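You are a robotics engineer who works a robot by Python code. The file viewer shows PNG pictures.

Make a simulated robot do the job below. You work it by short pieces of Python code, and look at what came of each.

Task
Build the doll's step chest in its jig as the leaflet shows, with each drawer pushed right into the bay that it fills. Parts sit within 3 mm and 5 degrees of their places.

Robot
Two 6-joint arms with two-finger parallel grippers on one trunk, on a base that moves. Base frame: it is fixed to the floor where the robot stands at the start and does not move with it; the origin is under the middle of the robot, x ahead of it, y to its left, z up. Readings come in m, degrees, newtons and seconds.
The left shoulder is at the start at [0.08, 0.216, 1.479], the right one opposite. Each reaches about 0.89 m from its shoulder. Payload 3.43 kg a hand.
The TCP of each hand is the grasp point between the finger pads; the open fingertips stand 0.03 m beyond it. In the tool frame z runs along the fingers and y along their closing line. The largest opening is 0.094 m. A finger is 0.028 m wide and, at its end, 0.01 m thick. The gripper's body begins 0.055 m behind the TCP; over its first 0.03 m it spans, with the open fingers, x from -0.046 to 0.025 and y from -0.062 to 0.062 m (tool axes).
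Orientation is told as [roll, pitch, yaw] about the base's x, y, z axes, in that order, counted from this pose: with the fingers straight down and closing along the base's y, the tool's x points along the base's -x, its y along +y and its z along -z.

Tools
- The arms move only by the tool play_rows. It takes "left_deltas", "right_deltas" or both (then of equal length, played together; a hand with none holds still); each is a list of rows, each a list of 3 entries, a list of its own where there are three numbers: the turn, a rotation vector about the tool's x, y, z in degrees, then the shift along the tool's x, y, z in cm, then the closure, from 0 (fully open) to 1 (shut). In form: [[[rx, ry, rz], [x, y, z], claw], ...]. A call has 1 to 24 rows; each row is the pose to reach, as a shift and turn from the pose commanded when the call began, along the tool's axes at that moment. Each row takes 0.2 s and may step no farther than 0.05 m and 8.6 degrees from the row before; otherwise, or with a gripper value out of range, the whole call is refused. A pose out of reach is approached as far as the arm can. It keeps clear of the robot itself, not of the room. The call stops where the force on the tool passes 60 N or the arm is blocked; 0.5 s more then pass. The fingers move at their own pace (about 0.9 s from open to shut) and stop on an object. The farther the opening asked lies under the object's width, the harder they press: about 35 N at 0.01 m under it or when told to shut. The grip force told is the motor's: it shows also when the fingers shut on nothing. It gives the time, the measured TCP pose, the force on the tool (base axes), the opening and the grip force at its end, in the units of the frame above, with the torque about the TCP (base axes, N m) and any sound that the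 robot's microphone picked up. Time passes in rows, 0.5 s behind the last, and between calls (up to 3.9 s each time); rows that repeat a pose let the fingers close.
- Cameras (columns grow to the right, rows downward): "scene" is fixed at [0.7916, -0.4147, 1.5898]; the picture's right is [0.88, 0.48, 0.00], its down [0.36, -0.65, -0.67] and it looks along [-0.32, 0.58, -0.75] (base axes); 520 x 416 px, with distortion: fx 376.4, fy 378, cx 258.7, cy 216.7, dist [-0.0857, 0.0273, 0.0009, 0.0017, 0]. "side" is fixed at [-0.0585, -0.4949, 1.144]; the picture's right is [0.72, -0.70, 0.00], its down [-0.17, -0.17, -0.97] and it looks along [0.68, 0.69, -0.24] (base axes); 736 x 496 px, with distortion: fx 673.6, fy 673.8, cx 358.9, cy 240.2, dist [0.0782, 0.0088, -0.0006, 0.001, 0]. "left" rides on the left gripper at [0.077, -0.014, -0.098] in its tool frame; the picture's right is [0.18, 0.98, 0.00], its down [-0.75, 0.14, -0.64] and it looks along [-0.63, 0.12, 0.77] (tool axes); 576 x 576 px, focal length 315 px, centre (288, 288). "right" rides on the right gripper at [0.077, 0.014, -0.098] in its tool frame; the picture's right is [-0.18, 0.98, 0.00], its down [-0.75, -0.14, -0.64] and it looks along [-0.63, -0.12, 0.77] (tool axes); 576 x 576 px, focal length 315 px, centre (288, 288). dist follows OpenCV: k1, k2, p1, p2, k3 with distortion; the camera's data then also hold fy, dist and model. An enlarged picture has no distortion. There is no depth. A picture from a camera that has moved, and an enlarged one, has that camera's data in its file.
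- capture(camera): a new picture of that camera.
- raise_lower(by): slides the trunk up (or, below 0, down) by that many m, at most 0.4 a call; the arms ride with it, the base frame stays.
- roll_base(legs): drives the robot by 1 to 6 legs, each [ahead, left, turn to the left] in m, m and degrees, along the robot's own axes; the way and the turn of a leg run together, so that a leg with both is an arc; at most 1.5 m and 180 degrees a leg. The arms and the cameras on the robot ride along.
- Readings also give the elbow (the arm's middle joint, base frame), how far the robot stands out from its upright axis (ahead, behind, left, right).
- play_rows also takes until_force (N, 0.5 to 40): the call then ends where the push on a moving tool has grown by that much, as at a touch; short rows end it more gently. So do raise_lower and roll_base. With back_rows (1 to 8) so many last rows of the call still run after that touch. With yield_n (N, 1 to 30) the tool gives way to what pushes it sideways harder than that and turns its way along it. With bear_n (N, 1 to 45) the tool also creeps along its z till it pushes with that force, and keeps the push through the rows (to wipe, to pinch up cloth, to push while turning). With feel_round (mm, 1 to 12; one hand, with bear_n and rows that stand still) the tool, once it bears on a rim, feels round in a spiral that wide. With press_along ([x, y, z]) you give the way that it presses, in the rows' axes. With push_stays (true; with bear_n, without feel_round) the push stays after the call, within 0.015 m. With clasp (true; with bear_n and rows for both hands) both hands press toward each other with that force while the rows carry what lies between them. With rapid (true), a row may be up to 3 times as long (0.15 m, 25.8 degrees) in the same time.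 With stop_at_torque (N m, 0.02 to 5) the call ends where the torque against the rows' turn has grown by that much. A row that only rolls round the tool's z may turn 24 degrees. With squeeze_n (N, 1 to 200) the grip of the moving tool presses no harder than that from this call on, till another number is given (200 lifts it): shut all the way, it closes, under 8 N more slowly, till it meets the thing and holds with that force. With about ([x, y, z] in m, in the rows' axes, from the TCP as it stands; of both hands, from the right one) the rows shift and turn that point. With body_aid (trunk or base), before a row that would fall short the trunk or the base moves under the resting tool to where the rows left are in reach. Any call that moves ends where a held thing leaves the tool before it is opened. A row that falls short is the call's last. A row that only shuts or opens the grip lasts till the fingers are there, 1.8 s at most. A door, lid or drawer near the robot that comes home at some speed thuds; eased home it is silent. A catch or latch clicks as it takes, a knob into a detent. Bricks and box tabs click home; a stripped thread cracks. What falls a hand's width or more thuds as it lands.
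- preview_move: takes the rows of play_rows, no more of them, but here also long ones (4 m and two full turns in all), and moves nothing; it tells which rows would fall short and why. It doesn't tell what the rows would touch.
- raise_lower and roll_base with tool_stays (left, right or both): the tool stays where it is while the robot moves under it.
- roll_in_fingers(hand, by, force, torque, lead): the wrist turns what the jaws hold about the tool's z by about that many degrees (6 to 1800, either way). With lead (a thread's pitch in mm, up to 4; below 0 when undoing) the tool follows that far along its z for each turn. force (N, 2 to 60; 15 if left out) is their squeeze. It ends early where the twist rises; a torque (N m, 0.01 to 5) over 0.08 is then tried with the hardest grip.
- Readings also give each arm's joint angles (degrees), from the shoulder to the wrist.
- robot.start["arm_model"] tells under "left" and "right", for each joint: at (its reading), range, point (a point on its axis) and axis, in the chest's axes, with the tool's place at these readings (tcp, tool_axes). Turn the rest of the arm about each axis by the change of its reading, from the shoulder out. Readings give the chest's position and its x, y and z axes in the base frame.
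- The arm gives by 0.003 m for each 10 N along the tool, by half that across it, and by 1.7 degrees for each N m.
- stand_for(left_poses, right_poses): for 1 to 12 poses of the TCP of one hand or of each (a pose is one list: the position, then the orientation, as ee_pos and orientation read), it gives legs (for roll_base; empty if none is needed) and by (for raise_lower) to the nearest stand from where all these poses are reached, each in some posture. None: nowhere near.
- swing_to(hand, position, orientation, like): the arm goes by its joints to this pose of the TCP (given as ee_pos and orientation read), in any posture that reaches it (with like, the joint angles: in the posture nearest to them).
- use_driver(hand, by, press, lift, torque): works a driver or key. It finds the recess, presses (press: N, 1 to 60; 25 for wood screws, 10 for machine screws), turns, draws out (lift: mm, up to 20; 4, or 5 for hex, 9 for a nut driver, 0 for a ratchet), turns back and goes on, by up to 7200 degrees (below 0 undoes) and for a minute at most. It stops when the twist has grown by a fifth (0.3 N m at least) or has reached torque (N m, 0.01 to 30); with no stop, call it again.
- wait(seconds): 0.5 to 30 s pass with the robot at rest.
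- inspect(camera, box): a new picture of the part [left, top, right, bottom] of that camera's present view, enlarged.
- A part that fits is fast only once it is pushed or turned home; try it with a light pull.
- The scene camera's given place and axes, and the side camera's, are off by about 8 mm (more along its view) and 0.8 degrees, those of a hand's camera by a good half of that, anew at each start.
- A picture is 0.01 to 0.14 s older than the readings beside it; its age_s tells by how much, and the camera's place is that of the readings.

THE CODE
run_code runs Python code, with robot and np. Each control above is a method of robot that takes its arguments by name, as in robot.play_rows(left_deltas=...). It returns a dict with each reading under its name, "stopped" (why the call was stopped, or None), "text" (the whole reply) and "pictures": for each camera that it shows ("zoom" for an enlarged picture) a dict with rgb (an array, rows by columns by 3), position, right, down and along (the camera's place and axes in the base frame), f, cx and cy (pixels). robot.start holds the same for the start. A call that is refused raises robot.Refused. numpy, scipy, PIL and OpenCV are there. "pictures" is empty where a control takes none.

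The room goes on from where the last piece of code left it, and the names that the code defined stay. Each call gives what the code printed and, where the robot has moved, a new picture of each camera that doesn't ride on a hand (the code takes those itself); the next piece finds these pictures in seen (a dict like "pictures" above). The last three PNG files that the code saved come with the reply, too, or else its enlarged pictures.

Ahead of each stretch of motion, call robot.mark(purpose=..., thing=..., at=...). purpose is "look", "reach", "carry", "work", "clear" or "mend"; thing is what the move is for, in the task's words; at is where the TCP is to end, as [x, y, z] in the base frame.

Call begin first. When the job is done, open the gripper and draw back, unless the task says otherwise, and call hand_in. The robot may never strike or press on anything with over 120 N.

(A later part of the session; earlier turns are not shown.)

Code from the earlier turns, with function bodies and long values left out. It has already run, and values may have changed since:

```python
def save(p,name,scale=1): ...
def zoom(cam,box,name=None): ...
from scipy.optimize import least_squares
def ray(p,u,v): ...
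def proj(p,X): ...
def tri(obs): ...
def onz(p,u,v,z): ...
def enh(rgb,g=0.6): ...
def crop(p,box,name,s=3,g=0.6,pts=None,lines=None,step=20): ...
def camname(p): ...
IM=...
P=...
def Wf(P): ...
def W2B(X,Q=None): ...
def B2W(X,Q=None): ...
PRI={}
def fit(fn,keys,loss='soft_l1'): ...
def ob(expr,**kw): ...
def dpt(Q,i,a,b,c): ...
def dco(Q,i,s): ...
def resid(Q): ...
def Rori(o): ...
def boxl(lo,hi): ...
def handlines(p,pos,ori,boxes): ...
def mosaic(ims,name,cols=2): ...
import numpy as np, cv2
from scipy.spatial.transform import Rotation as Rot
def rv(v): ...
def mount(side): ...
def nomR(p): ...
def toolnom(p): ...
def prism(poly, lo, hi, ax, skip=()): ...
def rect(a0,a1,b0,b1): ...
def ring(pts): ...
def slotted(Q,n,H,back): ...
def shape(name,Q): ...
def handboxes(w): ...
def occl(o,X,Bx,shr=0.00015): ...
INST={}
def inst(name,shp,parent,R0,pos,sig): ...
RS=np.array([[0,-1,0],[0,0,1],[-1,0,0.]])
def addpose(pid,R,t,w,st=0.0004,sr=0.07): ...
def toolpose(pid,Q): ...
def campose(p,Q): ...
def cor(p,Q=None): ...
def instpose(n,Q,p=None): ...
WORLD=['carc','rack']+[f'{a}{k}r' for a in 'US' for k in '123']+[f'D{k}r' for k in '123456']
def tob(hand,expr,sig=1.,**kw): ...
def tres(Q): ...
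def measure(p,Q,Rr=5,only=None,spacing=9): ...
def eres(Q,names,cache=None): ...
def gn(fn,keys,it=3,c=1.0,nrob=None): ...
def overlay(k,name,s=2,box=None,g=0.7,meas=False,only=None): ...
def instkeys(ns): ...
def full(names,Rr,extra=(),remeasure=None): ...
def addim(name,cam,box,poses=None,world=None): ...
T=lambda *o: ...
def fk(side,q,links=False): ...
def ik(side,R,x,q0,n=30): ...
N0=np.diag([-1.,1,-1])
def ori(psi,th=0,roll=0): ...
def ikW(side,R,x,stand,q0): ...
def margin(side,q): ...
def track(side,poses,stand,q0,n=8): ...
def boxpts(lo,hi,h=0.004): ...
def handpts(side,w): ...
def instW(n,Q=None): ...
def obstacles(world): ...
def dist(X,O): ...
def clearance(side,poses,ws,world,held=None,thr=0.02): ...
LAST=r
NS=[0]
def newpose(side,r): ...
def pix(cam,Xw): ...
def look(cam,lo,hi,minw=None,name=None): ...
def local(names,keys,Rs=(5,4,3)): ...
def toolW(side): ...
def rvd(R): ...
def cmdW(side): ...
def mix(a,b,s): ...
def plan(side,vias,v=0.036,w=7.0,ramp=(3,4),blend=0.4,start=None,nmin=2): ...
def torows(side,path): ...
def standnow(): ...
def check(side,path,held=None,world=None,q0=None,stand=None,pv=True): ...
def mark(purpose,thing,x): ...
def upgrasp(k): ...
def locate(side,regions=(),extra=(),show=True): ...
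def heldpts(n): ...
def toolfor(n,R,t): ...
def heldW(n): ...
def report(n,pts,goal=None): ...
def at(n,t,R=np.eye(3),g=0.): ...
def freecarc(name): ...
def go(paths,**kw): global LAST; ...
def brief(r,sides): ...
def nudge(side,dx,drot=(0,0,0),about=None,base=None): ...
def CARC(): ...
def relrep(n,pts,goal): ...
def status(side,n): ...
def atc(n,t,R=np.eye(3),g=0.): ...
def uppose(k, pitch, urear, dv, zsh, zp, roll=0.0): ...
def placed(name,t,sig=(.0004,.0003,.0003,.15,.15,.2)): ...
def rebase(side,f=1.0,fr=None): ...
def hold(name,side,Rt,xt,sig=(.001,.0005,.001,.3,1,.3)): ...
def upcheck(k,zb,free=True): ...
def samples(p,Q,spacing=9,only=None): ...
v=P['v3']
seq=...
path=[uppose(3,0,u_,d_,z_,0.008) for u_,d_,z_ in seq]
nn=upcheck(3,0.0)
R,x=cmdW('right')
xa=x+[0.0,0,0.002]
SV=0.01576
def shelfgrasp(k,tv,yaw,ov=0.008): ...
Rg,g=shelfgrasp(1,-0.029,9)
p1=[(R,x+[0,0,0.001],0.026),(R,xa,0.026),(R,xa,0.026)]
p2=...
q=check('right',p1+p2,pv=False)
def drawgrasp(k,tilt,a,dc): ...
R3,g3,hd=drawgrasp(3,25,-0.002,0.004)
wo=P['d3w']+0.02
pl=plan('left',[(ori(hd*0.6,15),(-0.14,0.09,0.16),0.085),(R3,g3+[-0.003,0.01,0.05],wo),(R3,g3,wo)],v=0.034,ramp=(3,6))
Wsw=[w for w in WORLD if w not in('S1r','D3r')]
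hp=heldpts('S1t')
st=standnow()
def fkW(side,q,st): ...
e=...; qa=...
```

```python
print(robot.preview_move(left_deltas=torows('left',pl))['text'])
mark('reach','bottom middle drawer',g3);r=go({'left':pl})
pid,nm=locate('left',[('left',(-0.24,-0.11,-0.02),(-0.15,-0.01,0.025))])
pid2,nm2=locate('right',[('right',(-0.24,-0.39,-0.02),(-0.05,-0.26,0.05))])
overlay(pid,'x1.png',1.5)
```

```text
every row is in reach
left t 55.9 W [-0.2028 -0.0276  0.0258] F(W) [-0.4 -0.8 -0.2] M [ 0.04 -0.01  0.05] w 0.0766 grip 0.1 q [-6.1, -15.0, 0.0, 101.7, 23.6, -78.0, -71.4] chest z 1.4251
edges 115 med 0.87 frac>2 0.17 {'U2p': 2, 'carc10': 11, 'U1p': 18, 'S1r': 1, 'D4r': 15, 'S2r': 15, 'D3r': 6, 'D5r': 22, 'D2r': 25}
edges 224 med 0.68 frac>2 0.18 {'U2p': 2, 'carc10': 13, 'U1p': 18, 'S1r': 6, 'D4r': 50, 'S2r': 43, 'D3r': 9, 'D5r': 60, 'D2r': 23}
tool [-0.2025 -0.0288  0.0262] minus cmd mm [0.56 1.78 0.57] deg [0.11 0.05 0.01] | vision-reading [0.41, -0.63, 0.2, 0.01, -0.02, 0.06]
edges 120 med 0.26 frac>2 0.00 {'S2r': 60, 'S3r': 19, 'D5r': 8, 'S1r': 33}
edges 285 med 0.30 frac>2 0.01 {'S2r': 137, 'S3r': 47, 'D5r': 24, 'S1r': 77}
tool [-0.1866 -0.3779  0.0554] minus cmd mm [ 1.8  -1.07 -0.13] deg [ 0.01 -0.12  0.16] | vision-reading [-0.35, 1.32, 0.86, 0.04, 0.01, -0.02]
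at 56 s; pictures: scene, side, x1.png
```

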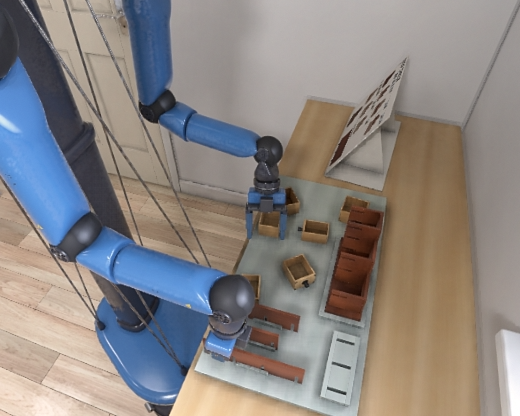

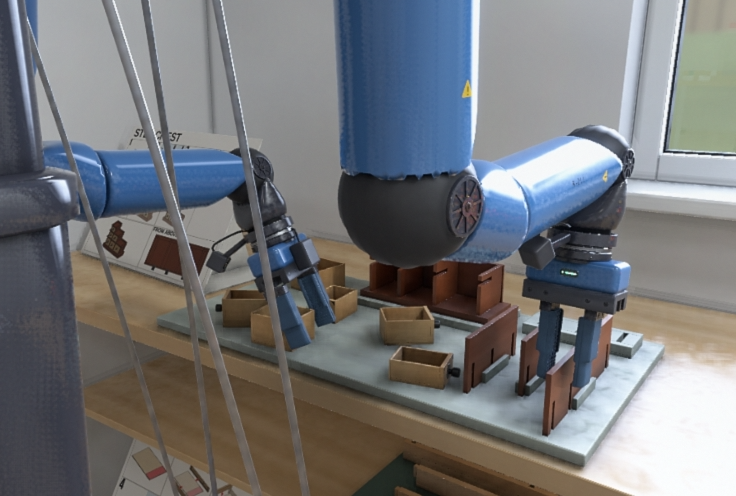

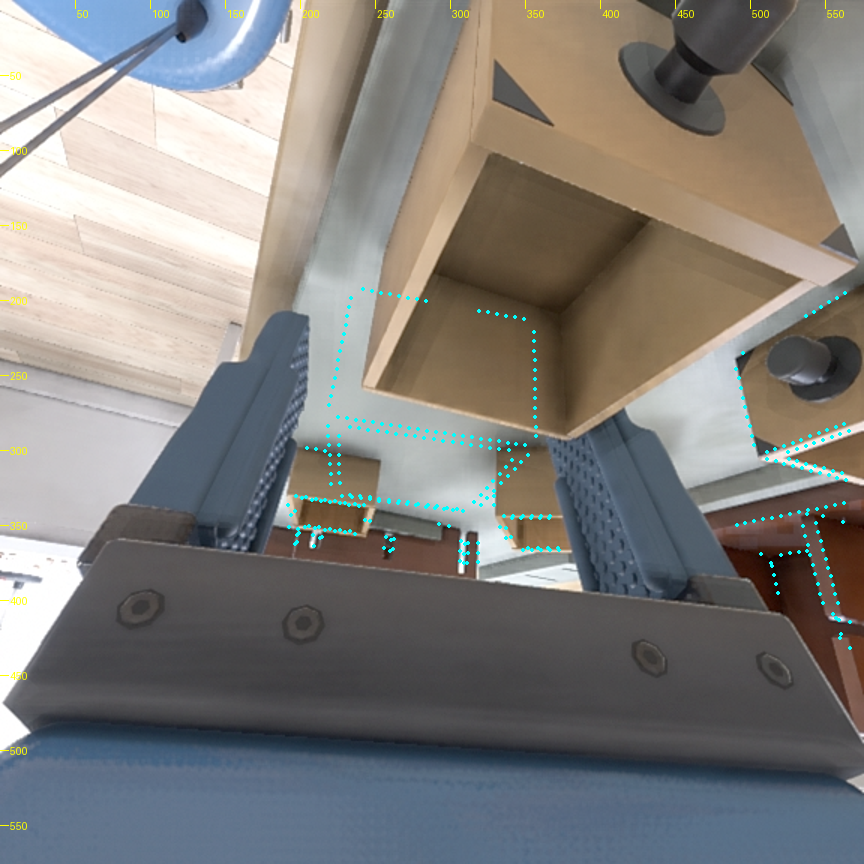

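```python
print(r['text'])
a=look('side',(-0.25,-0.08,-0.03),(-0.13,0.14,0.08));b=look('scene',(-0.25,-0.1,-0.03),(-0.1,0.15,0.05))
crop(IM[a],(0,0,736,499),'x1.png',1.5,step=50,g=0.8);crop(IM[b],(0,0,520,417),'x2.png',2,step=50,g=0.8);crop(IM[pid],(0,0,576,576),'x3.png',2,step=50,g=0.8)
print(np.array([np.r_[p[1],p[2]] for p in pl]))
```

```text
clock: 55.9
left_ee_pos: [0.4924, 0.1748, 0.8242]
left_orientation: [-0.1, -24.9, -63.9]
left_ft_force: [-0.2, -0.9, -0.2]
left_moment: [0.04, 0.0, 0.05]
left_width: 0.0766
left_finger_force: 0.1
left_joint angles: [-6.1, -15.0, 0.0, 101.7, 23.6, -78.0, -71.4]
left_elbow: [0.1405, 0.2278, 1.0651]
right_ee_pos: [0.5727, -0.1685, 0.8532]
right_orientation: [-0.1, 8.8, 10.7]
right_ft_force: [0.7, 1.0, 0.3]
right_moment: [-0.03, 0.0, 0.01]
right_width: 0.0274
right_finger_force: 0.1
right_joint angles: [5.0, -4.5, 0.0, 100.2, -0.8, -104.6, -5.3]
right_elbow: [0.2834, -0.1932, 1.0582]
left joints allow a turn about the tool's z of: [100.0, -240.0]
trunk travel left (down, up): [-0.757, 0.083]
robot x, y, heading: [0.1583, 0.0022, 10.1]
stands out: [0.454, 0.379, 0.322, 0.329]
chest position: [0.1591, 0.0045, 1.4251]
chest axes: [[0.9836, 0.1804, -0.0001], [-0.1804, 0.9836, 0.0], [0.0001, 0.0, 1.0]]
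[[-0.0132  0.1784  0.1917  0.0937]
 [-0.0267  0.1689  0.1883  0.0927]
 [-0.0452  0.156   0.1837  0.0915]
 [-0.0646  0.1425  0.1788  0.0901]
 [-0.084   0.129   0.174   0.0888]
 [-0.1033  0.1154  0.169   0.0875]
 [-0.122   0.1002  0.162   0.0861]
 [-0.1394  0.0826  0.152   0.0846]
 [-0.1548  0.0634  0.1392  0.083 ]
 [-0.168   0.0431  0.1242  0.0815]
 [-0.1804  0.0224  0.1085  0.0799]
 [-0.1925  0.002   0.0929  0.0784]
 [-0.2028 -0.016   0.0769  0.0771]
 [-0.2048 -0.0248  0.0547  0.0767]
 [-0.2038 -0.0282  0.0376  0.0767]
 [-0.2032 -0.0301  0.0281  0.0767]
 [-0.203  -0.0306  0.0257  0.0767]]
at 56 s; pictures: x1.png, x2.png, x3.png
```

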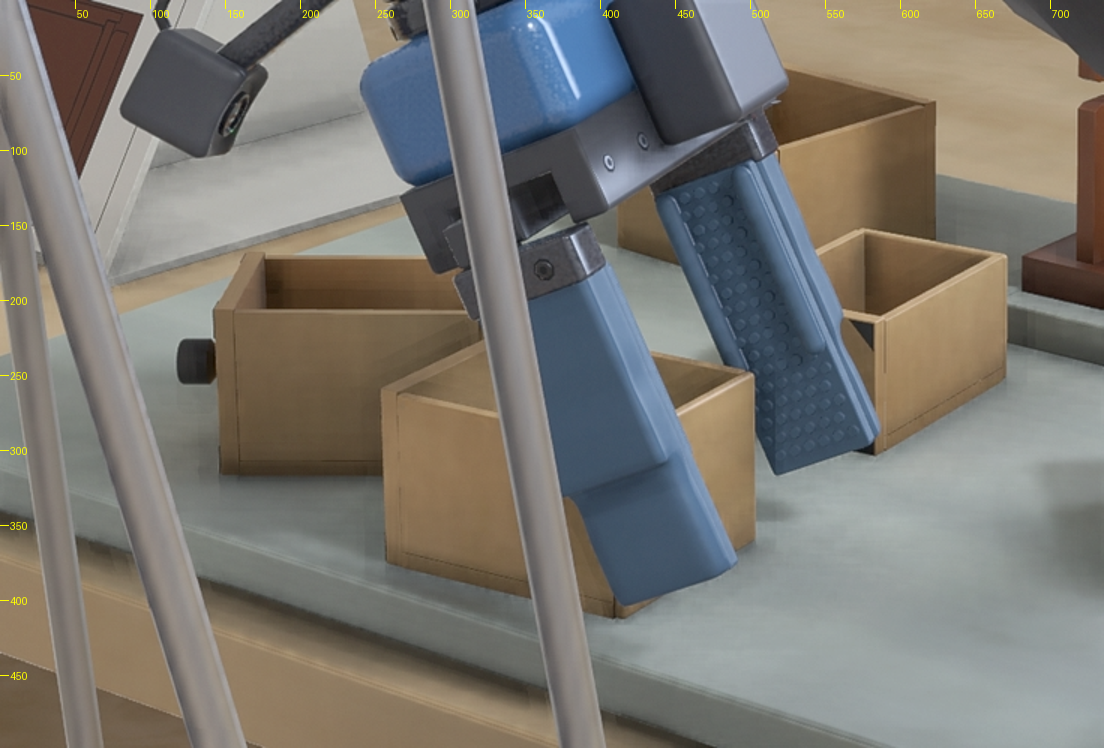

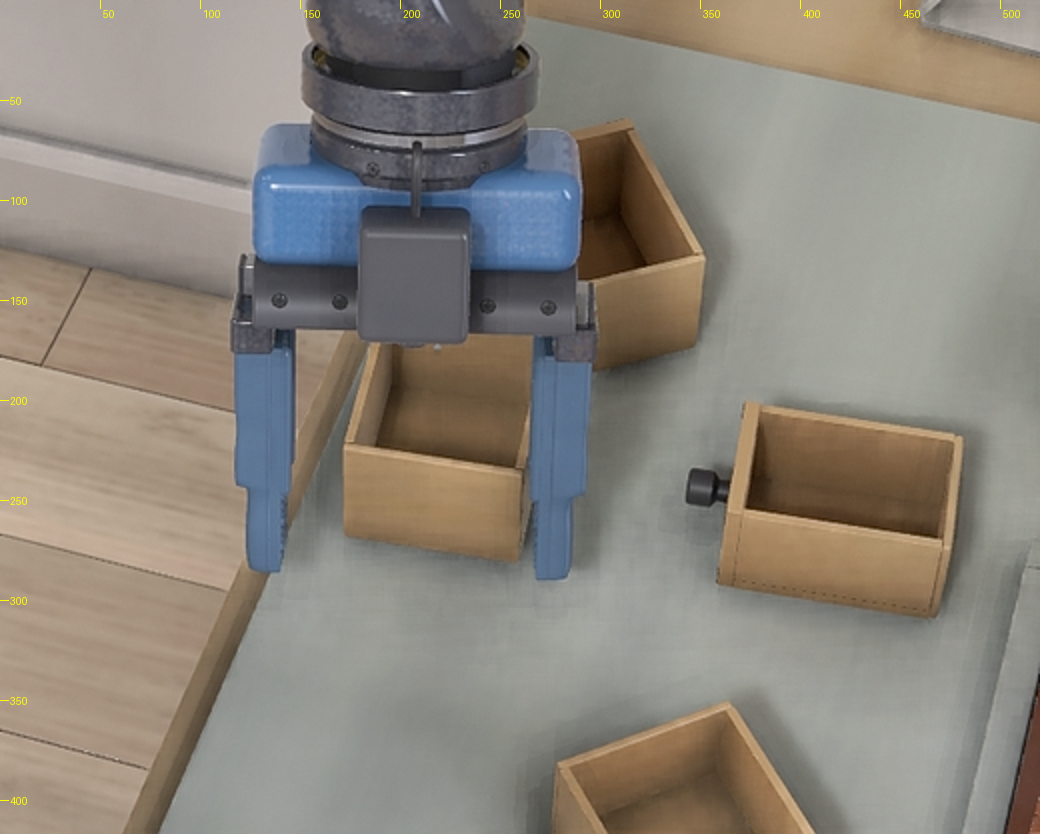

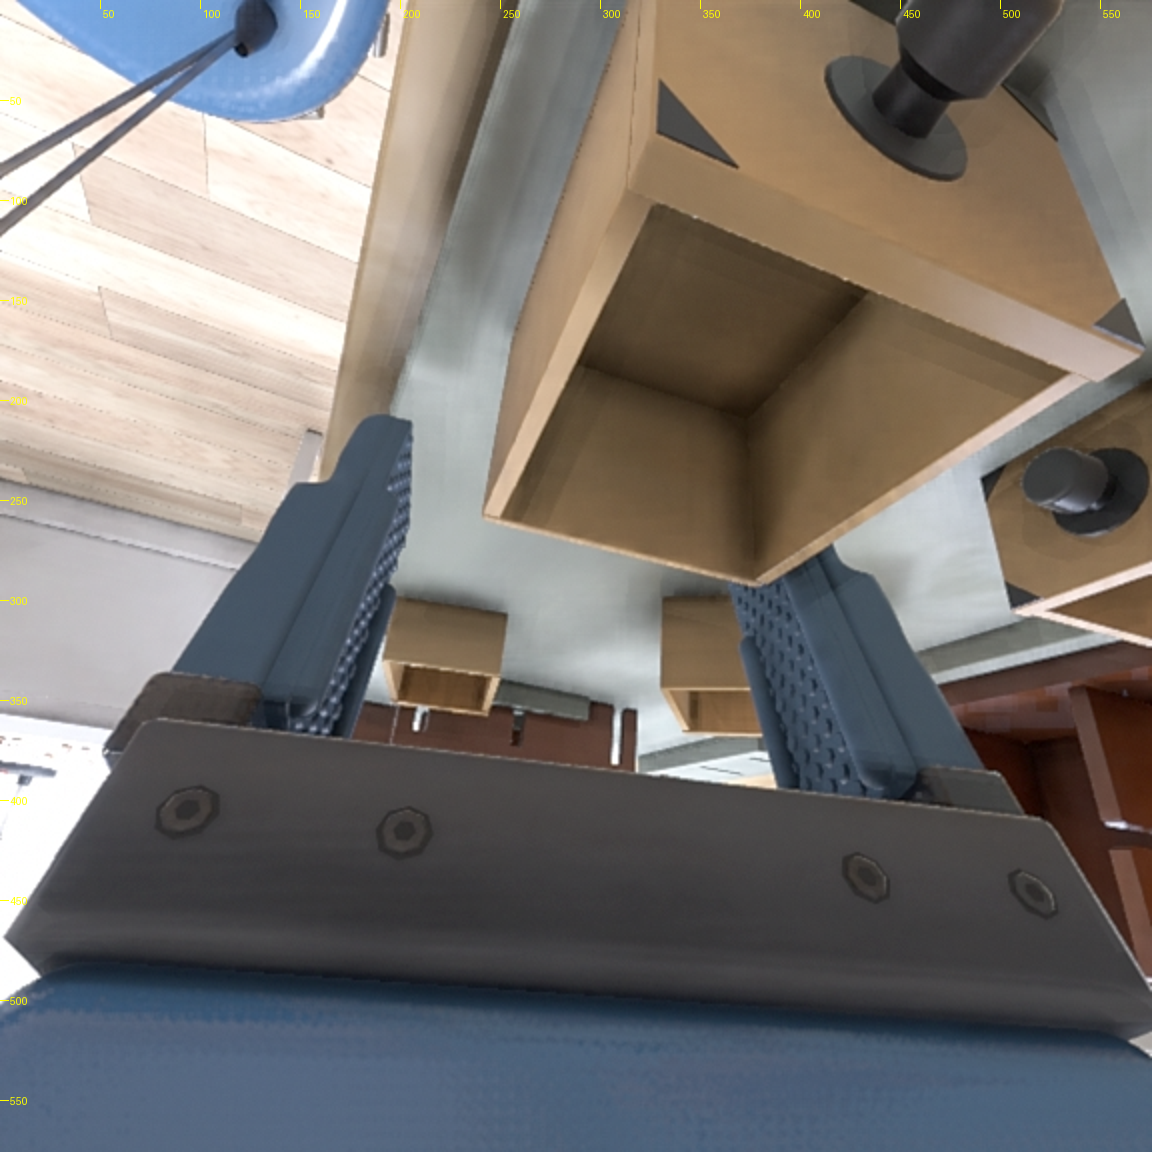

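```python
def refind(k,obs,name=None):
    pts=[(cor(IM[im]),n,(np.array(uv)+.5)/s-.5) for im,s,d in obs for n,uv in d.items()]
    def X(x,n): return rv([0,0,x[2]])@np.array([0 if n[0]=='F' else P['dL'],P[f'd{k}w']/2*(1 if n[1]=='L' else -1),P[f'd{k}h'] if n[2]=='t' else 0])+[x[0],x[1],P['zm']]
    R,t=instW(f'D{k}r');s=least_squares(lambda x:np.concatenate([proj(c,W2B(X(x,n)))[0]-uv for c,n,uv in pts]),[t[0],t[1]+0.05,rvd(R)[2]],x_scale=[.01,.01,5]);print(s.x,np.abs(s.fun).max())
    return s.x
x_=refind(3,[(pid,2,dict(FRt=(630,190),FLt=(1145,352),BRt=(484,515),BLt=(762,586))),(b,2,dict(BRt=(343,443),BLt=(522,472),BRb=(345,535),BLb=(518,562))),(a,1.5,dict(FRt=(381,388),FRb=(386,562),BLt=(755,375)))])
# keep the old instance for the old pictures
INST['D3o']=INST['D3r']
for a_ in ['x','y','z','rx','ry','rz']:
    P['D3o.'+a_]=P['D3r.'+a_]
    if 'D3r.'+a_ in PRI: PRI['D3o.'+a_]=PRI['D3r.'+a_]
for k,p in IM.items():
    if k in (pid,a,b,nm[0]): continue
    p['world']=['D3o' if w=='D3r' else w for w in p['world']]
    if 'meas' in p and 'D3r' in p['meas']: p['meas']['D3o']=p['meas'].pop('D3r')
inst('D3r','D3','W',rv([0,0,x_[2]]),(x_[0],x_[1],P['zm']),[.002,.002,.0002,0,0,2])
before={n:instW(n)[1] for n in WORLD}
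c=look('scene',(-0.25,-0.28,-0.03),(-0.03,-0.08,0.05));d=look('scene',(-0.03,-0.22,-0.03),(0.08,0.17,0.1))
local([pid,a,b,c,d]+nm,instkeys([pid]+[w for w in WORLD if w[0]=='D' or w in('U1p','U2p','U3p')]),(5,4,3))
for n in WORLD: print(n,instW(n)[1],((instW(n)[1]-before[n])*1000).round(1),rvd(instW(n)[0]).round(1))
overlay(pid,'x1.png',1.5);overlay(d,'x2.png',2)
```

```text
[ -0.2058   0.0464 -82.0006] 15.615876128243002
edges 1655 med 0.38 frac>2 0.12 {'U2p': 44, 'carc10': 175, 'S3r': 21, 'U1p': 65, 'S1r': 6, 'D4r': 218, 'S2r': 131, 'D6r': 68, 'D3r': 483, 'U3p': 38, 'D1r': 114, 'D5r': 86, 'D2r': 206}
carc10 [0.0003 0.     0.0001] [0. 0. 0.] [0. 0. 0.]
rack [0. 0. 0.] [0. 0. 0.] [0. 0. 0.]
S1r [-0.2331 -0.3769  0.0475] [0. 0. 0.] [-69.3  69.3  69.3]
S2r [-0.1962 -0.2672  0.0475] [0. 0. 0.] [-69.2  69.2  69.3]
S3r [-0.1644 -0.3221  0.0476] [0. 0. 0.] [-69.2  69.2  69.4]
D1r [-0.198   0.133  -0.0217] [-0.1  0.1  0.1] [  0.    0.  -54.1]
D2r [-0.1105  0.017  -0.0218] [-0.   0.1  0.1] [0.  0.  5.9]
D3r [-0.2057  0.048  -0.0218] [ 0.   1.7 -0. ] [  0.    0.  -83.8]
D4r [-0.0663 -0.146  -0.0218] [ 0.1 -0.3  0. ] [  0.    0.  131.1]
D5r [-0.1812 -0.2374 -0.0217] [-0.1 -0.6  0. ] [  0.    0.  104.1]
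D6r [ 0.0488  0.1212 -0.0217] [ 0.   0.4 -0.1] [  0.   0. 174.]
U1p [ 0.0004 -0.0507  0.    ] [-0.1  0.2 -0. ] [ 0.   0.  -0.1]
U2p [ 0.0002 -0.1146  0.0001] [-0.3  0.1  0. ] [-0.  0.  0.]
U3p [-0.0001 -0.1885  0.    ] [-0.1  0.1  0. ] [ 0. -0.  0.]
at 56 s; pictures: x1.png, x2.png
```

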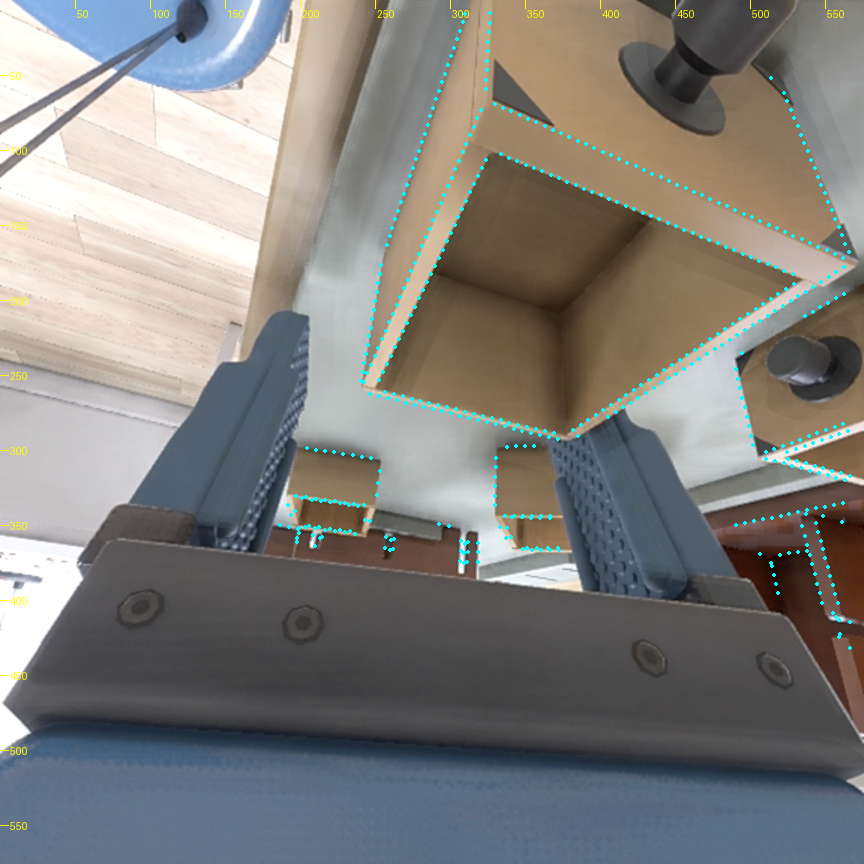

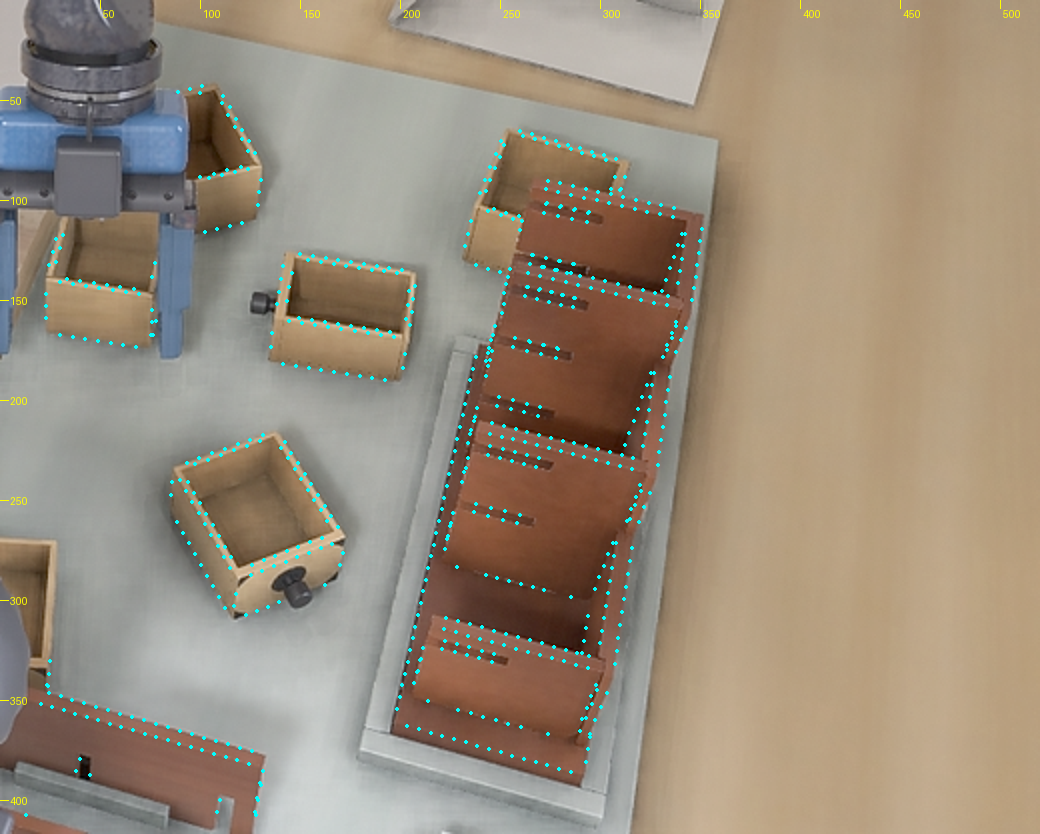

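```python
rebase('left',0.5)
for tilt,a_,dw in [(25,-0.002,0.018),(25,0.002,0.016),(22,0.002,0.016),(22,0.0,0.016)]:
    R3,g3,hd=drawgrasp(3,tilt,a_,0.004);wo=P['d3w']+dw;ax=rv([0,0,hd])[:,0]
    pl=plan('left',[(R3,g3+ax*0.083+[0,0,0.002],wo+0.004),(R3,g3,wo)],v=0.016,w=4,ramp=(2,4),blend=0.3)
    check('left',pl,pv=False)
```

```text
rows 10 q_end [ 12. -13.   0. 100.  25. -90. -96.] margin 25.5 err 0.0000 maxdq 4
clear {('fing', 'D1r'): (-0.3, 9), ('fing', 'D3r'): (3.0, 0)}
rows 10 q_end [ 11. -13.   0. 100.  25. -89. -95.] margin 25.8 err 0.0000 maxdq 4
clear {('fing', 'D1r'): (1.5, 9), ('fing', 'D3r'): (2.9, 0)}
rows 10 q_end [  9. -13.   0. 101.  22. -89. -93.] margin 26.2 err 0.0000 maxdq 4
clear {('fing', 'D1r'): (2.0, 9), ('fing', 'D3r'): (2.8, 0)}
rows 10 q_end [  9. -13.   0. 101.  22. -89. -94.] margin 26.0 err 0.0000 maxdq 4
clear {('fing', 'D1r'): (0.7, 9), ('fing', 'D3r'): (2.8, 0)}
at 56 s; pictures: none, as the robot has not moved
```

```python
for tilt,a_,dc,dw in [(25,0.001,0.013,0.015),(25,0.002,0.012,0.014),(22,0.003,0.013,0.014)]:
    R3,g3,hd=drawgrasp(3,tilt,a_,dc);wo=P['d3w']+dw;ax=rv([0,0,hd])[:,0]
    pl=plan('left',[(R3,g3+ax*0.078+[0,0,-0.003],wo+0.005),(R3,g3,wo)],v=0.014,w=3.5,ramp=(2,4),blend=0.3)
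    check('left',pl,pv=False);print([list(clearance('left',[p[:2]],p[2],['D3r']).values())[0][0] for p in pl])
Wt=[w for w in WORLD if w!='S1r']
for yw in (9,11):
    R=RS.T@ori(0,-yw);print(yw,clearance('right',[(R,np.array([u,-0.029,0.049])) for u in np.linspace(-0.08,-0.008,8)],0.006,Wt))
```

```text
rows 11 q_end [ 11. -13.   0. 101.  25. -91. -95.] margin 24.3 err 0.0000 maxdq 4
clear {('fing', 'D3r'): (2.7, 0), ('fing', 'D1r'): (4.0, 10)}
[2.7, 5.3, 8.2, 9.7, 9.3, 8.9, 8.5, 8.1, 7.7, 7.6, 7.5]
rows 11 q_end [ 11. -13.   0. 101.  25. -90. -95.] margin 24.5 err 0.0000 maxdq 4
clear {('fing', 'D3r'): (2.6, 0), ('fing', 'D1r'): (4.0, 10)}
[2.6, 5.1, 7.8, 9.2, 8.8, 8.4, 8.0, 7.6, 7.2, 7.1, 7.0]
rows 11 q_end [  9. -13.   0. 102.  22. -90. -92.] margin 24.8 err 0.0000 maxdq 3
clear {('fing', 'D3r'): (2.6, 0), ('fing', 'D1r'): (5.2, 10)}
[2.6, 5.0, 7.6, 9.2, 8.8, 8.4, 8.0, 7.6, 7.2, 7.1, 7.0]
9 {('body', 'D3r'): (1.2, 0), ('wrist', 'D3r'): (1.2, 0), ('fing', 'U1p'): (4.1, 7), ('body', 'D2r'): (7.2, 3), ('body', 'D4r'): (8.5, 7), ('fing', 'carc10'): (10.0, 6), ('wrist', 'D4r'): (15.0, 7), ('wrist', 'D2r'): (15.9, 7), ('fing', 'D2r'): (18.9, 0)}
11 {('wrist', 'D3r'): (3.8, 0), ('fing', 'U1p'): (4.1, 7), ('body', 'D3r'): (4.3, 0), ('body', 'D4r'): (5.7, 7), ('fing', 'carc10'): (9.0, 6), ('body', 'D2r'): (9.2, 3), ('wrist', 'D4r'): (12.5, 7), ('fing', 'D2r'): (18.9, 0), ('wrist', 'D2r'): (18.9, 7)}
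at 56 s; pictures: none, as the robot has not moved
```

```python
R3,g3,hd=drawgrasp(3,24,0.002,0.013);wo=P['d3w']+0.014;ax=rv([0,0,hd])[:,0]
pl=plan('left',[(R3,g3+ax*0.078+[0,0,-0.003],wo+0.005),(R3,g3,wo)],v=0.014,w=3.5,ramp=(2,5),blend=0.3)
check('left',pl,pv=False)
mark('mend','bottom middle drawer',g3);r=go({'left':pl})
pid,nm=locate('left',[('left',(-0.24,-0.03,-0.02),(-0.15,0.06,0.025))],extra=instkeys(['D3r']))
print(instW('D3r')[1],rvd(instW('D3r')[0]));Rt,xt=toolW('left');print('drawer in tool',Rt.T@(instW('D3r')[1]-xt))
overlay(pid,'x1.png',1.5)
```

```text
rows 11 q_end [ 10. -13.   0. 102.  24. -91. -94.] margin 24.5 err 0.0000 maxdq 4
clear {('fing', 'D3r'): (2.6, 0), ('fing', 'D1r'): (4.5, 10)}
left t 58.7 W [-0.2048  0.0462  0.0332] F(W) [-0.   0.3  0.4] M [-0.02  0.    0.  ] w 0.0707 grip 0.0 q [10.4, -12.8, 0.0, 101.5, 24.2, -90.6, -94.4] chest z 1.4251
edges 297 med 0.63 frac>2 0.19 {'U2p': 1, 'carc10': 12, 'U1p': 8, 'S1r': 1, 'D4r': 21, 'S2r': 4, 'D3r': 75, 'D1r': 115, 'D5r': 21, 'D2r': 39}
edges 592 med 0.49 frac>2 0.15 {'U2p': 1, 'carc10': 11, 'U1p': 10, 'D4r': 49, 'S2r': 7, 'D3r': 227, 'D1r': 174, 'D5r': 64, 'D2r': 49}
tool [-0.2046  0.0471  0.0343] minus cmd mm [ 0.9   1.09 -0.35] deg [-0.28  0.02 -0.15] | vision-reading [0.45, 0.97, 1.01, -0.05, -0.08, 0.09]
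[-0.2059  0.0472 -0.0217] [  0.       0.     -83.8504]
drawer in tool [ 0.0232 -0.0012  0.051 ]
at 59 s; pictures: scene, side, x1.png
```

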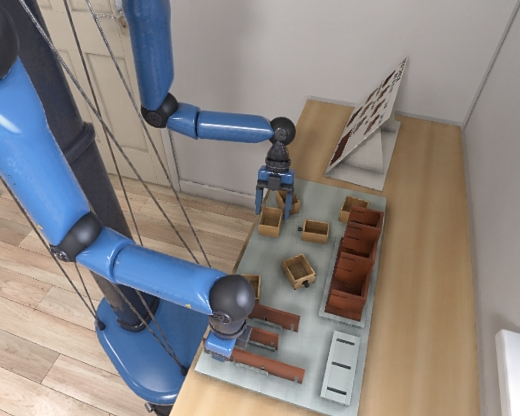

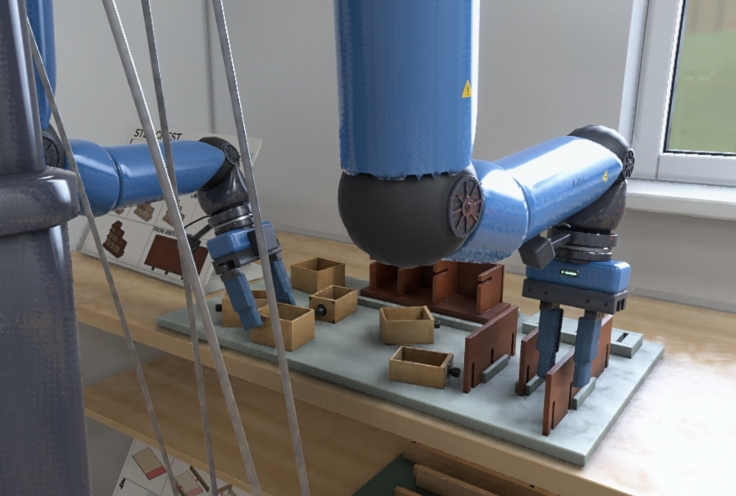

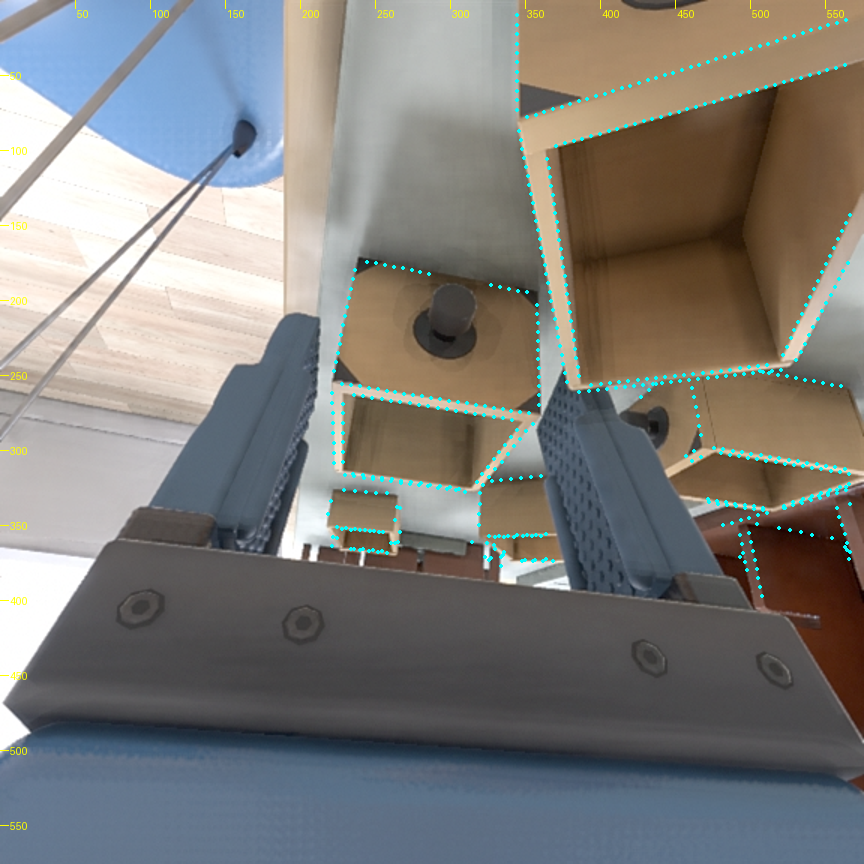

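```python
rebase('left',0.7,0.4);R3,g3,hd=drawgrasp(3,24,0.002,0.013);wg=P['d3w']-0.007
r=go({'left':[(R3,g3,wg+0.012)]+[(R3,g3,wg)]*3});hold('D3','left',R3,g3,(.001,.0005,.001,.3,1.5,.3))
park=(ori(-45,24),(-0.17,0.19,0.155),wg)
pl=plan('left',[(R3,g3+[0,0,0.075],wg),park],v=0.026,w=6,ramp=(3,4),blend=0.45)
check('left',pl,held=heldpts('D3h'),pv=False)
if r['left_width']>0.052:
    mark('carry','bottom middle drawer',park[1]);r=go({'left':pl})
    pid=newpose('left',LAST);local([pid],instkeys([pid,'D3h']),(6,4,3));status('left','D3h');overlay(pid,'x1.png',1.5)
```

```text
left t 60.0 W [-0.2057  0.0439  0.0348] F(W) [-0.2  0.5  1.7] M [-0.01 -0.02 -0.01] w 0.0561 grip 23.6 q [9.7, -13.0, 0.0, 101.9, 23.7, -90.5, -93.6] chest z 1.4251
rows 13 q_end [  34.   -7.    0.  118.   24. -105.  -71.] margin 10.3 err 0.0000 maxdq 4
clear {('held', 'mat'): (6.3, 0), ('fing', 'D1r'): (7.3, 0)}
left t 63.1 W [-0.1707  0.1881  0.1536] F(W) [ 0.6  0.2 -0.5] M [-0.02 -0.01  0.01] w 0.0561 grip 23.2 q [33.4, -7.2, 0.0, 118.2, 24.1, -104.5, -70.9] chest z 1.4251
edges 236 med 0.69 frac>2 0.17 {'carc10': 15, 'S3r': 11, 'U1p': 2, 'S1r': 15, 'D4r': 17, 'S2r': 28, 'D6r': 5, 'D1r': 55, 'D5r': 20, 'D2r': 5, 'D3h': 63}
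carcass [0.28 0.   0.09] [0.03 0.01 0.02]
tool [-0.1706  0.1889  0.1542] minus cmd mm [-0.62 -1.11 -0.82] deg [0.29 0.07 0.09] | in hand [0.79, -0.2, -0.32, -0.02, 0.36, 0.02]
at 63 s; pictures: scene, side, x1.png
```

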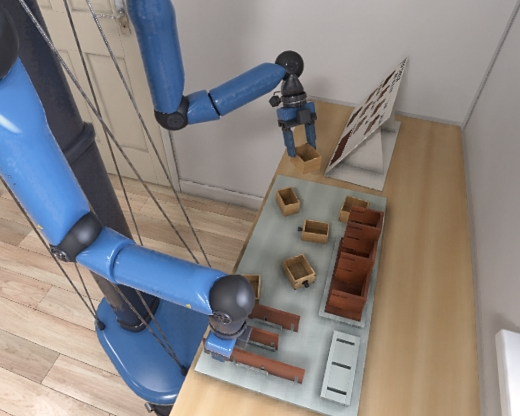

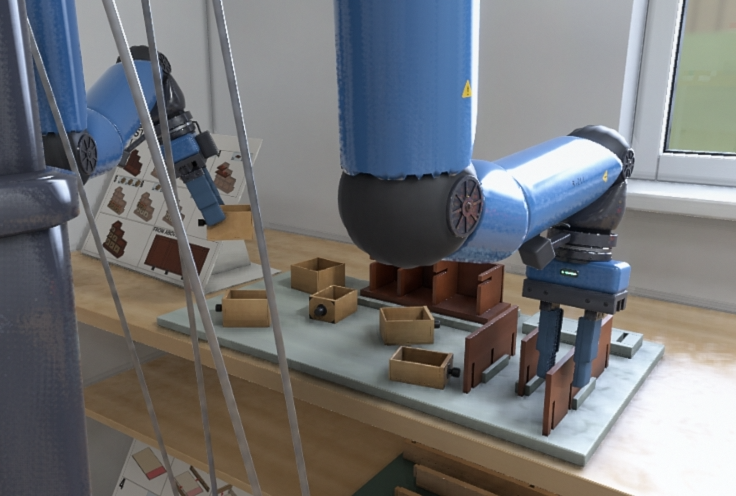

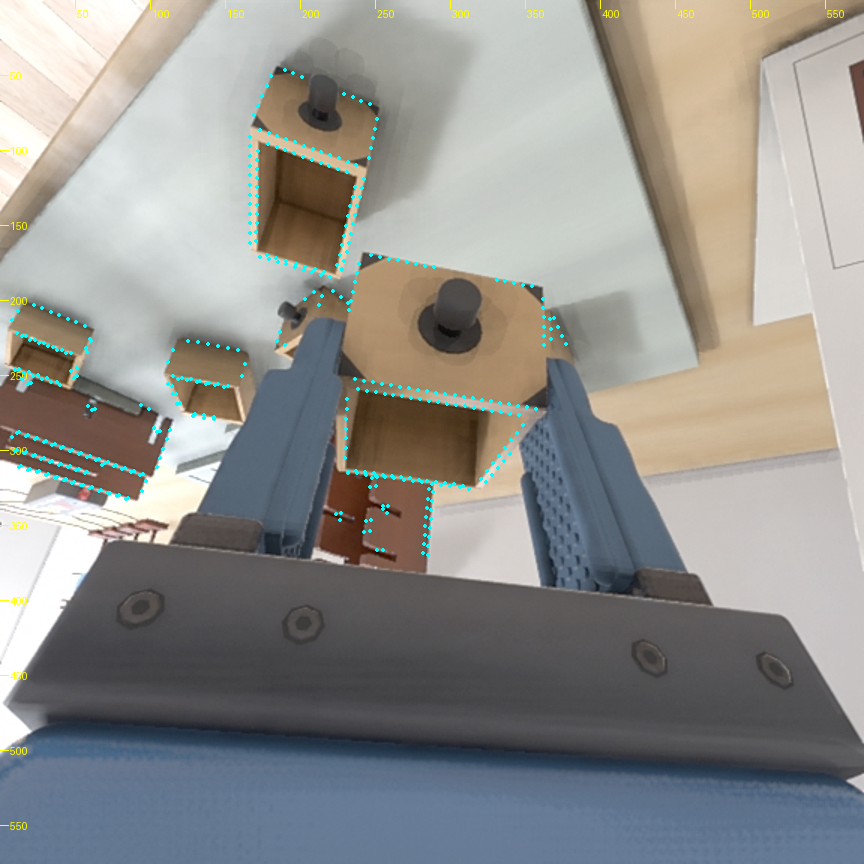

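```python
def survey(names,regions,extra=()):
    before={n:instW(n) for n in names};nn=[look(c,lo,hi) for c,lo,hi in regions]
    for n in names:
        NS[0]+=1;old=f'{n}_{NS[0]}';INST[old]=INST[n]
        for a_ in ['x','y','z','rx','ry','rz']:
            P[old+'.'+a_]=P[n+'.'+a_]
            if n+'.'+a_ in PRI: PRI[old+'.'+a_]=PRI[n+'.'+a_];PRI[n+'.'+a_]=(P[n+'.'+a_],PRI[n+'.'+a_][1])
        for k,p in IM.items():
            if k in nn or k in extra: continue
            p['world']=[old if w==n else w for w in p['world']]
            if 'meas' in p and n in p['meas']: p['meas'][old]=p['meas'].pop(n)
    local(nn+list(extra),instkeys(names),(9,6,4,3))
    for n in names: print(n,instW(n)[1],'moved mm',((instW(n)[1]-before[n][1])*1000).round(1),'deg',rvd(instW(n)[0]@before[n][0].T).round(1))
    return nn
nn=survey(['D1r','D2r','D4r','D5r'],[('scene',(-0.22,-0.02,-0.02),(-0.04,0.15,0.02)),('side',(-0.22,-0.02,-0.02),(-0.04,0.15,0.02)),('scene',(-0.14,-0.17,-0.02),(-0.04,-0.07,0.02)),('side',(-0.22,-0.25,-0.02),(-0.04,-0.07,0.02))]);overlay(nn[0],'x1.png',2)
rebase('right',0.6,0.4);Rg,g=shelfgrasp(1,-0.029,9)
r=go({'right':[(Rg,g,0.02)]+[(Rg,g,0.0)]*3});hold('S1','right',Rg,g,(.0015,.0005,.0015,.3,1,.3));hp=heldpts('S1h')
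top=(ori(0,20),g+[-0.015,0.02,0.125],0)
path=plan('right',[(Rg,g+[0,0,0.04],0),top],v=0.022,w=6,ramp=(4,3),blend=0.4)
q=check('right',path,held=hp,pv=False)
```

```text
edges 1403 med 0.32 frac>2 0.11 {'U2p': 40, 'carc10': 163, 'U1p': 16, 'D4r': 244, 'S2r': 114, 'D6r': 121, 'U3p': 67, 'D1r': 203, 'D5r': 136, 'D2r': 299}
D1r [-0.198   0.1329 -0.0218] moved mm [ 0.1 -0.1 -0. ] deg [0.  0.  0.2]
D2r [-0.1103  0.0171 -0.0219] moved mm [ 0.2  0.1 -0.1] deg [ 0.  0. -0.]
D4r [-0.0664 -0.1456 -0.0217] moved mm [-0.1  0.3  0. ] deg [0.  0.  0.3]
D5r [-0.1814 -0.237  -0.0217] moved mm [-0.1  0.4  0.1] deg [ 0.   0.  -0.3]
right t 64.3 W [-0.1884 -0.3775  0.0544] F(W) [0.1 0.3 0.6] M [ 0.01  0.01 -0.02] w 0.0046 grip 34.3 q [4.9, -4.7, 0.0, 100.3, -0.8, -104.5, -5.2] chest z 1.4251
rows 10 q_end [  2. -21.   0. 136.   1. -94.  -2.] margin 4.4 err 0.0000 maxdq 6
clear {('held', 'rack'): (-5.7, 0), ('held', 'mat'): (3.9, 0)}
at 64 s; pictures: scene, side, x1.png
```

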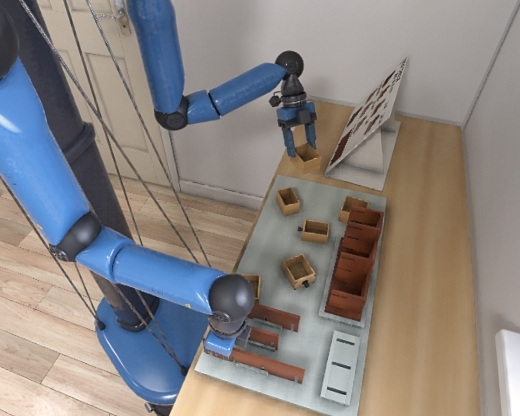

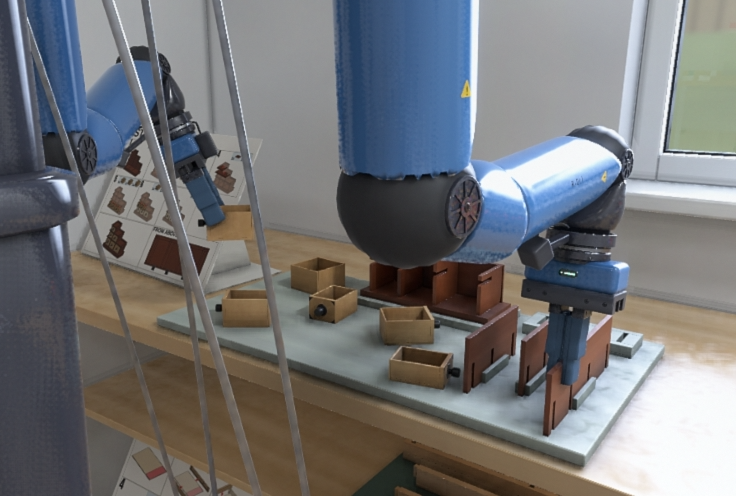

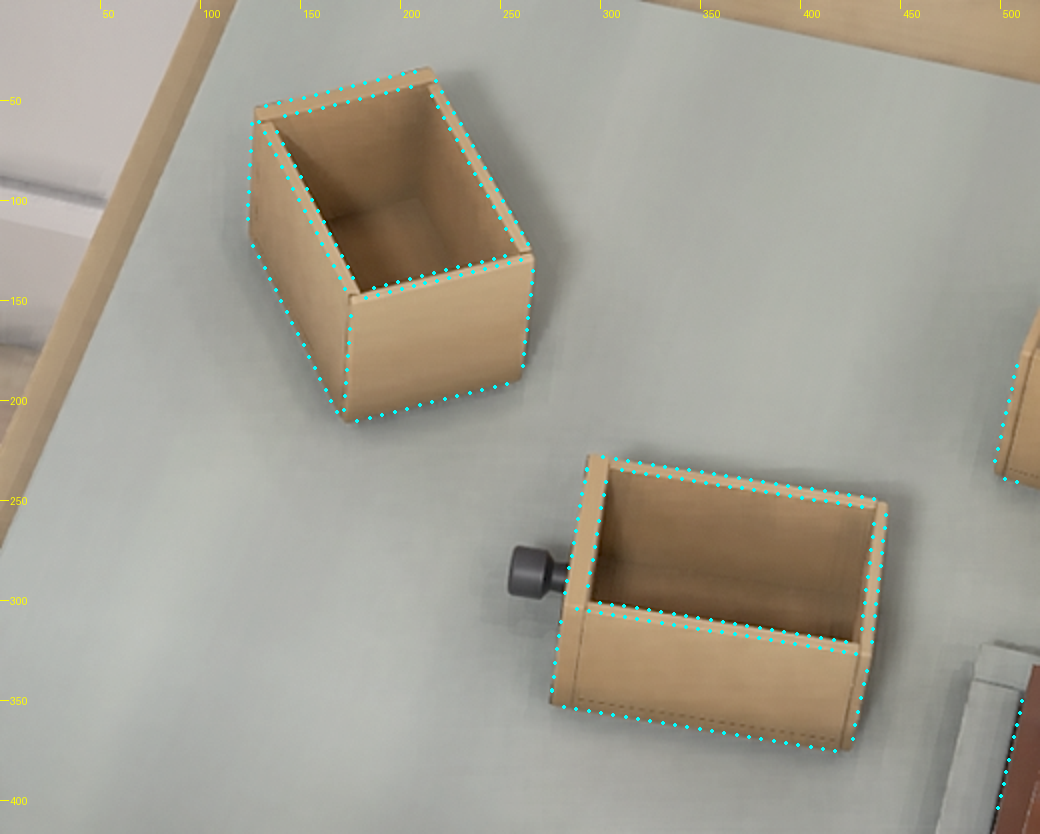

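```python
zs=P['z1']+P['sh']/2
mark('carry','long shelf',(-0.008,-0.029,zs));r=go({'right':path})
pid=newpose('right',LAST);Rs,ts=heldW('S1h');c_=ts+Rs@np.array([0.035,-0.108,0])
nn=[look('scene',c_-[0.12,0.01,0.07],c_+[0.12,0.01,0.07]),look('side',c_-[0.12,0.01,0.07],c_+[0.12,0.01,0.07])]
local([pid]+nn,instkeys([pid,'S1h']),(8,5,3));status('right','S1h');overlay(nn[0],'x1.png',2)
Ri=RS.T@Rg;st=standnow();tgt=np.array([-0.135,-0.042,0.17]);qa=np.array(LAST['right_joint angles']);qb,e=ikW('right',Ri,tgt,st,[-55,5,0,60,70,55,30]);print(qb,e)
ps=[fkW('right',qa+(qb-qa)*s,st) for s in np.linspace(0,1,21)];print(clearance('right',ps,0.006,WORLD,hp,0.07))
def eul(Rb): return [float(v) for v in Rot.from_matrix(Rb@N0.T).as_euler('xyz',degrees=True)]
print(eul(Wf(P)[0]@Ri),np.abs(Rori(eul(Wf(P)[0]@Ri))-Wf(P)[0]@Ri).max())
```

```text
right t 66.6 W [-0.2044 -0.3583  0.1795] F(W) [ 0.7 -0.2 -1.6] M [-0.03  0.03  0.03] w 0.0046 grip 35.1 q [1.9, -21.1, 0.0, 135.5, 0.6, -94.5, -1.9] chest z 1.4251
edges 867 med 0.33 frac>2 0.04 {'U2p': 39, 'carc10': 155, 'S3r': 63, 'U1p': 1, 'D4r': 93, 'S2r': 86, 'U3p': 69, 'S1h': 273, 'D5r': 88}
carcass [0.28 0.   0.09] [0.03 0.01 0.02]
tool [-0.2039 -0.3564  0.1807] minus cmd mm [-0.49  0.44  0.15] deg [-0.07  0.06  0.08] | in hand [1.07, -0.2, 0.28, 0.3, -0.03, -0.15]
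[-62.4532  -5.0962   0.      84.8803  82.4997  54.0418  12.6435] 5.216167821739746e-06
{('held', 'S3r'): (42.2, 1), ('held', 'S2r'): (45.4, 2), ('held', 'carc10'): (63.9, 20), ('held', 'U1p'): (64.0, 20)}
[90.0, 0.0, -70.5220356126105] 1.1102230246251565e-16
at 67 s; pictures: scene, side, x1.png
```

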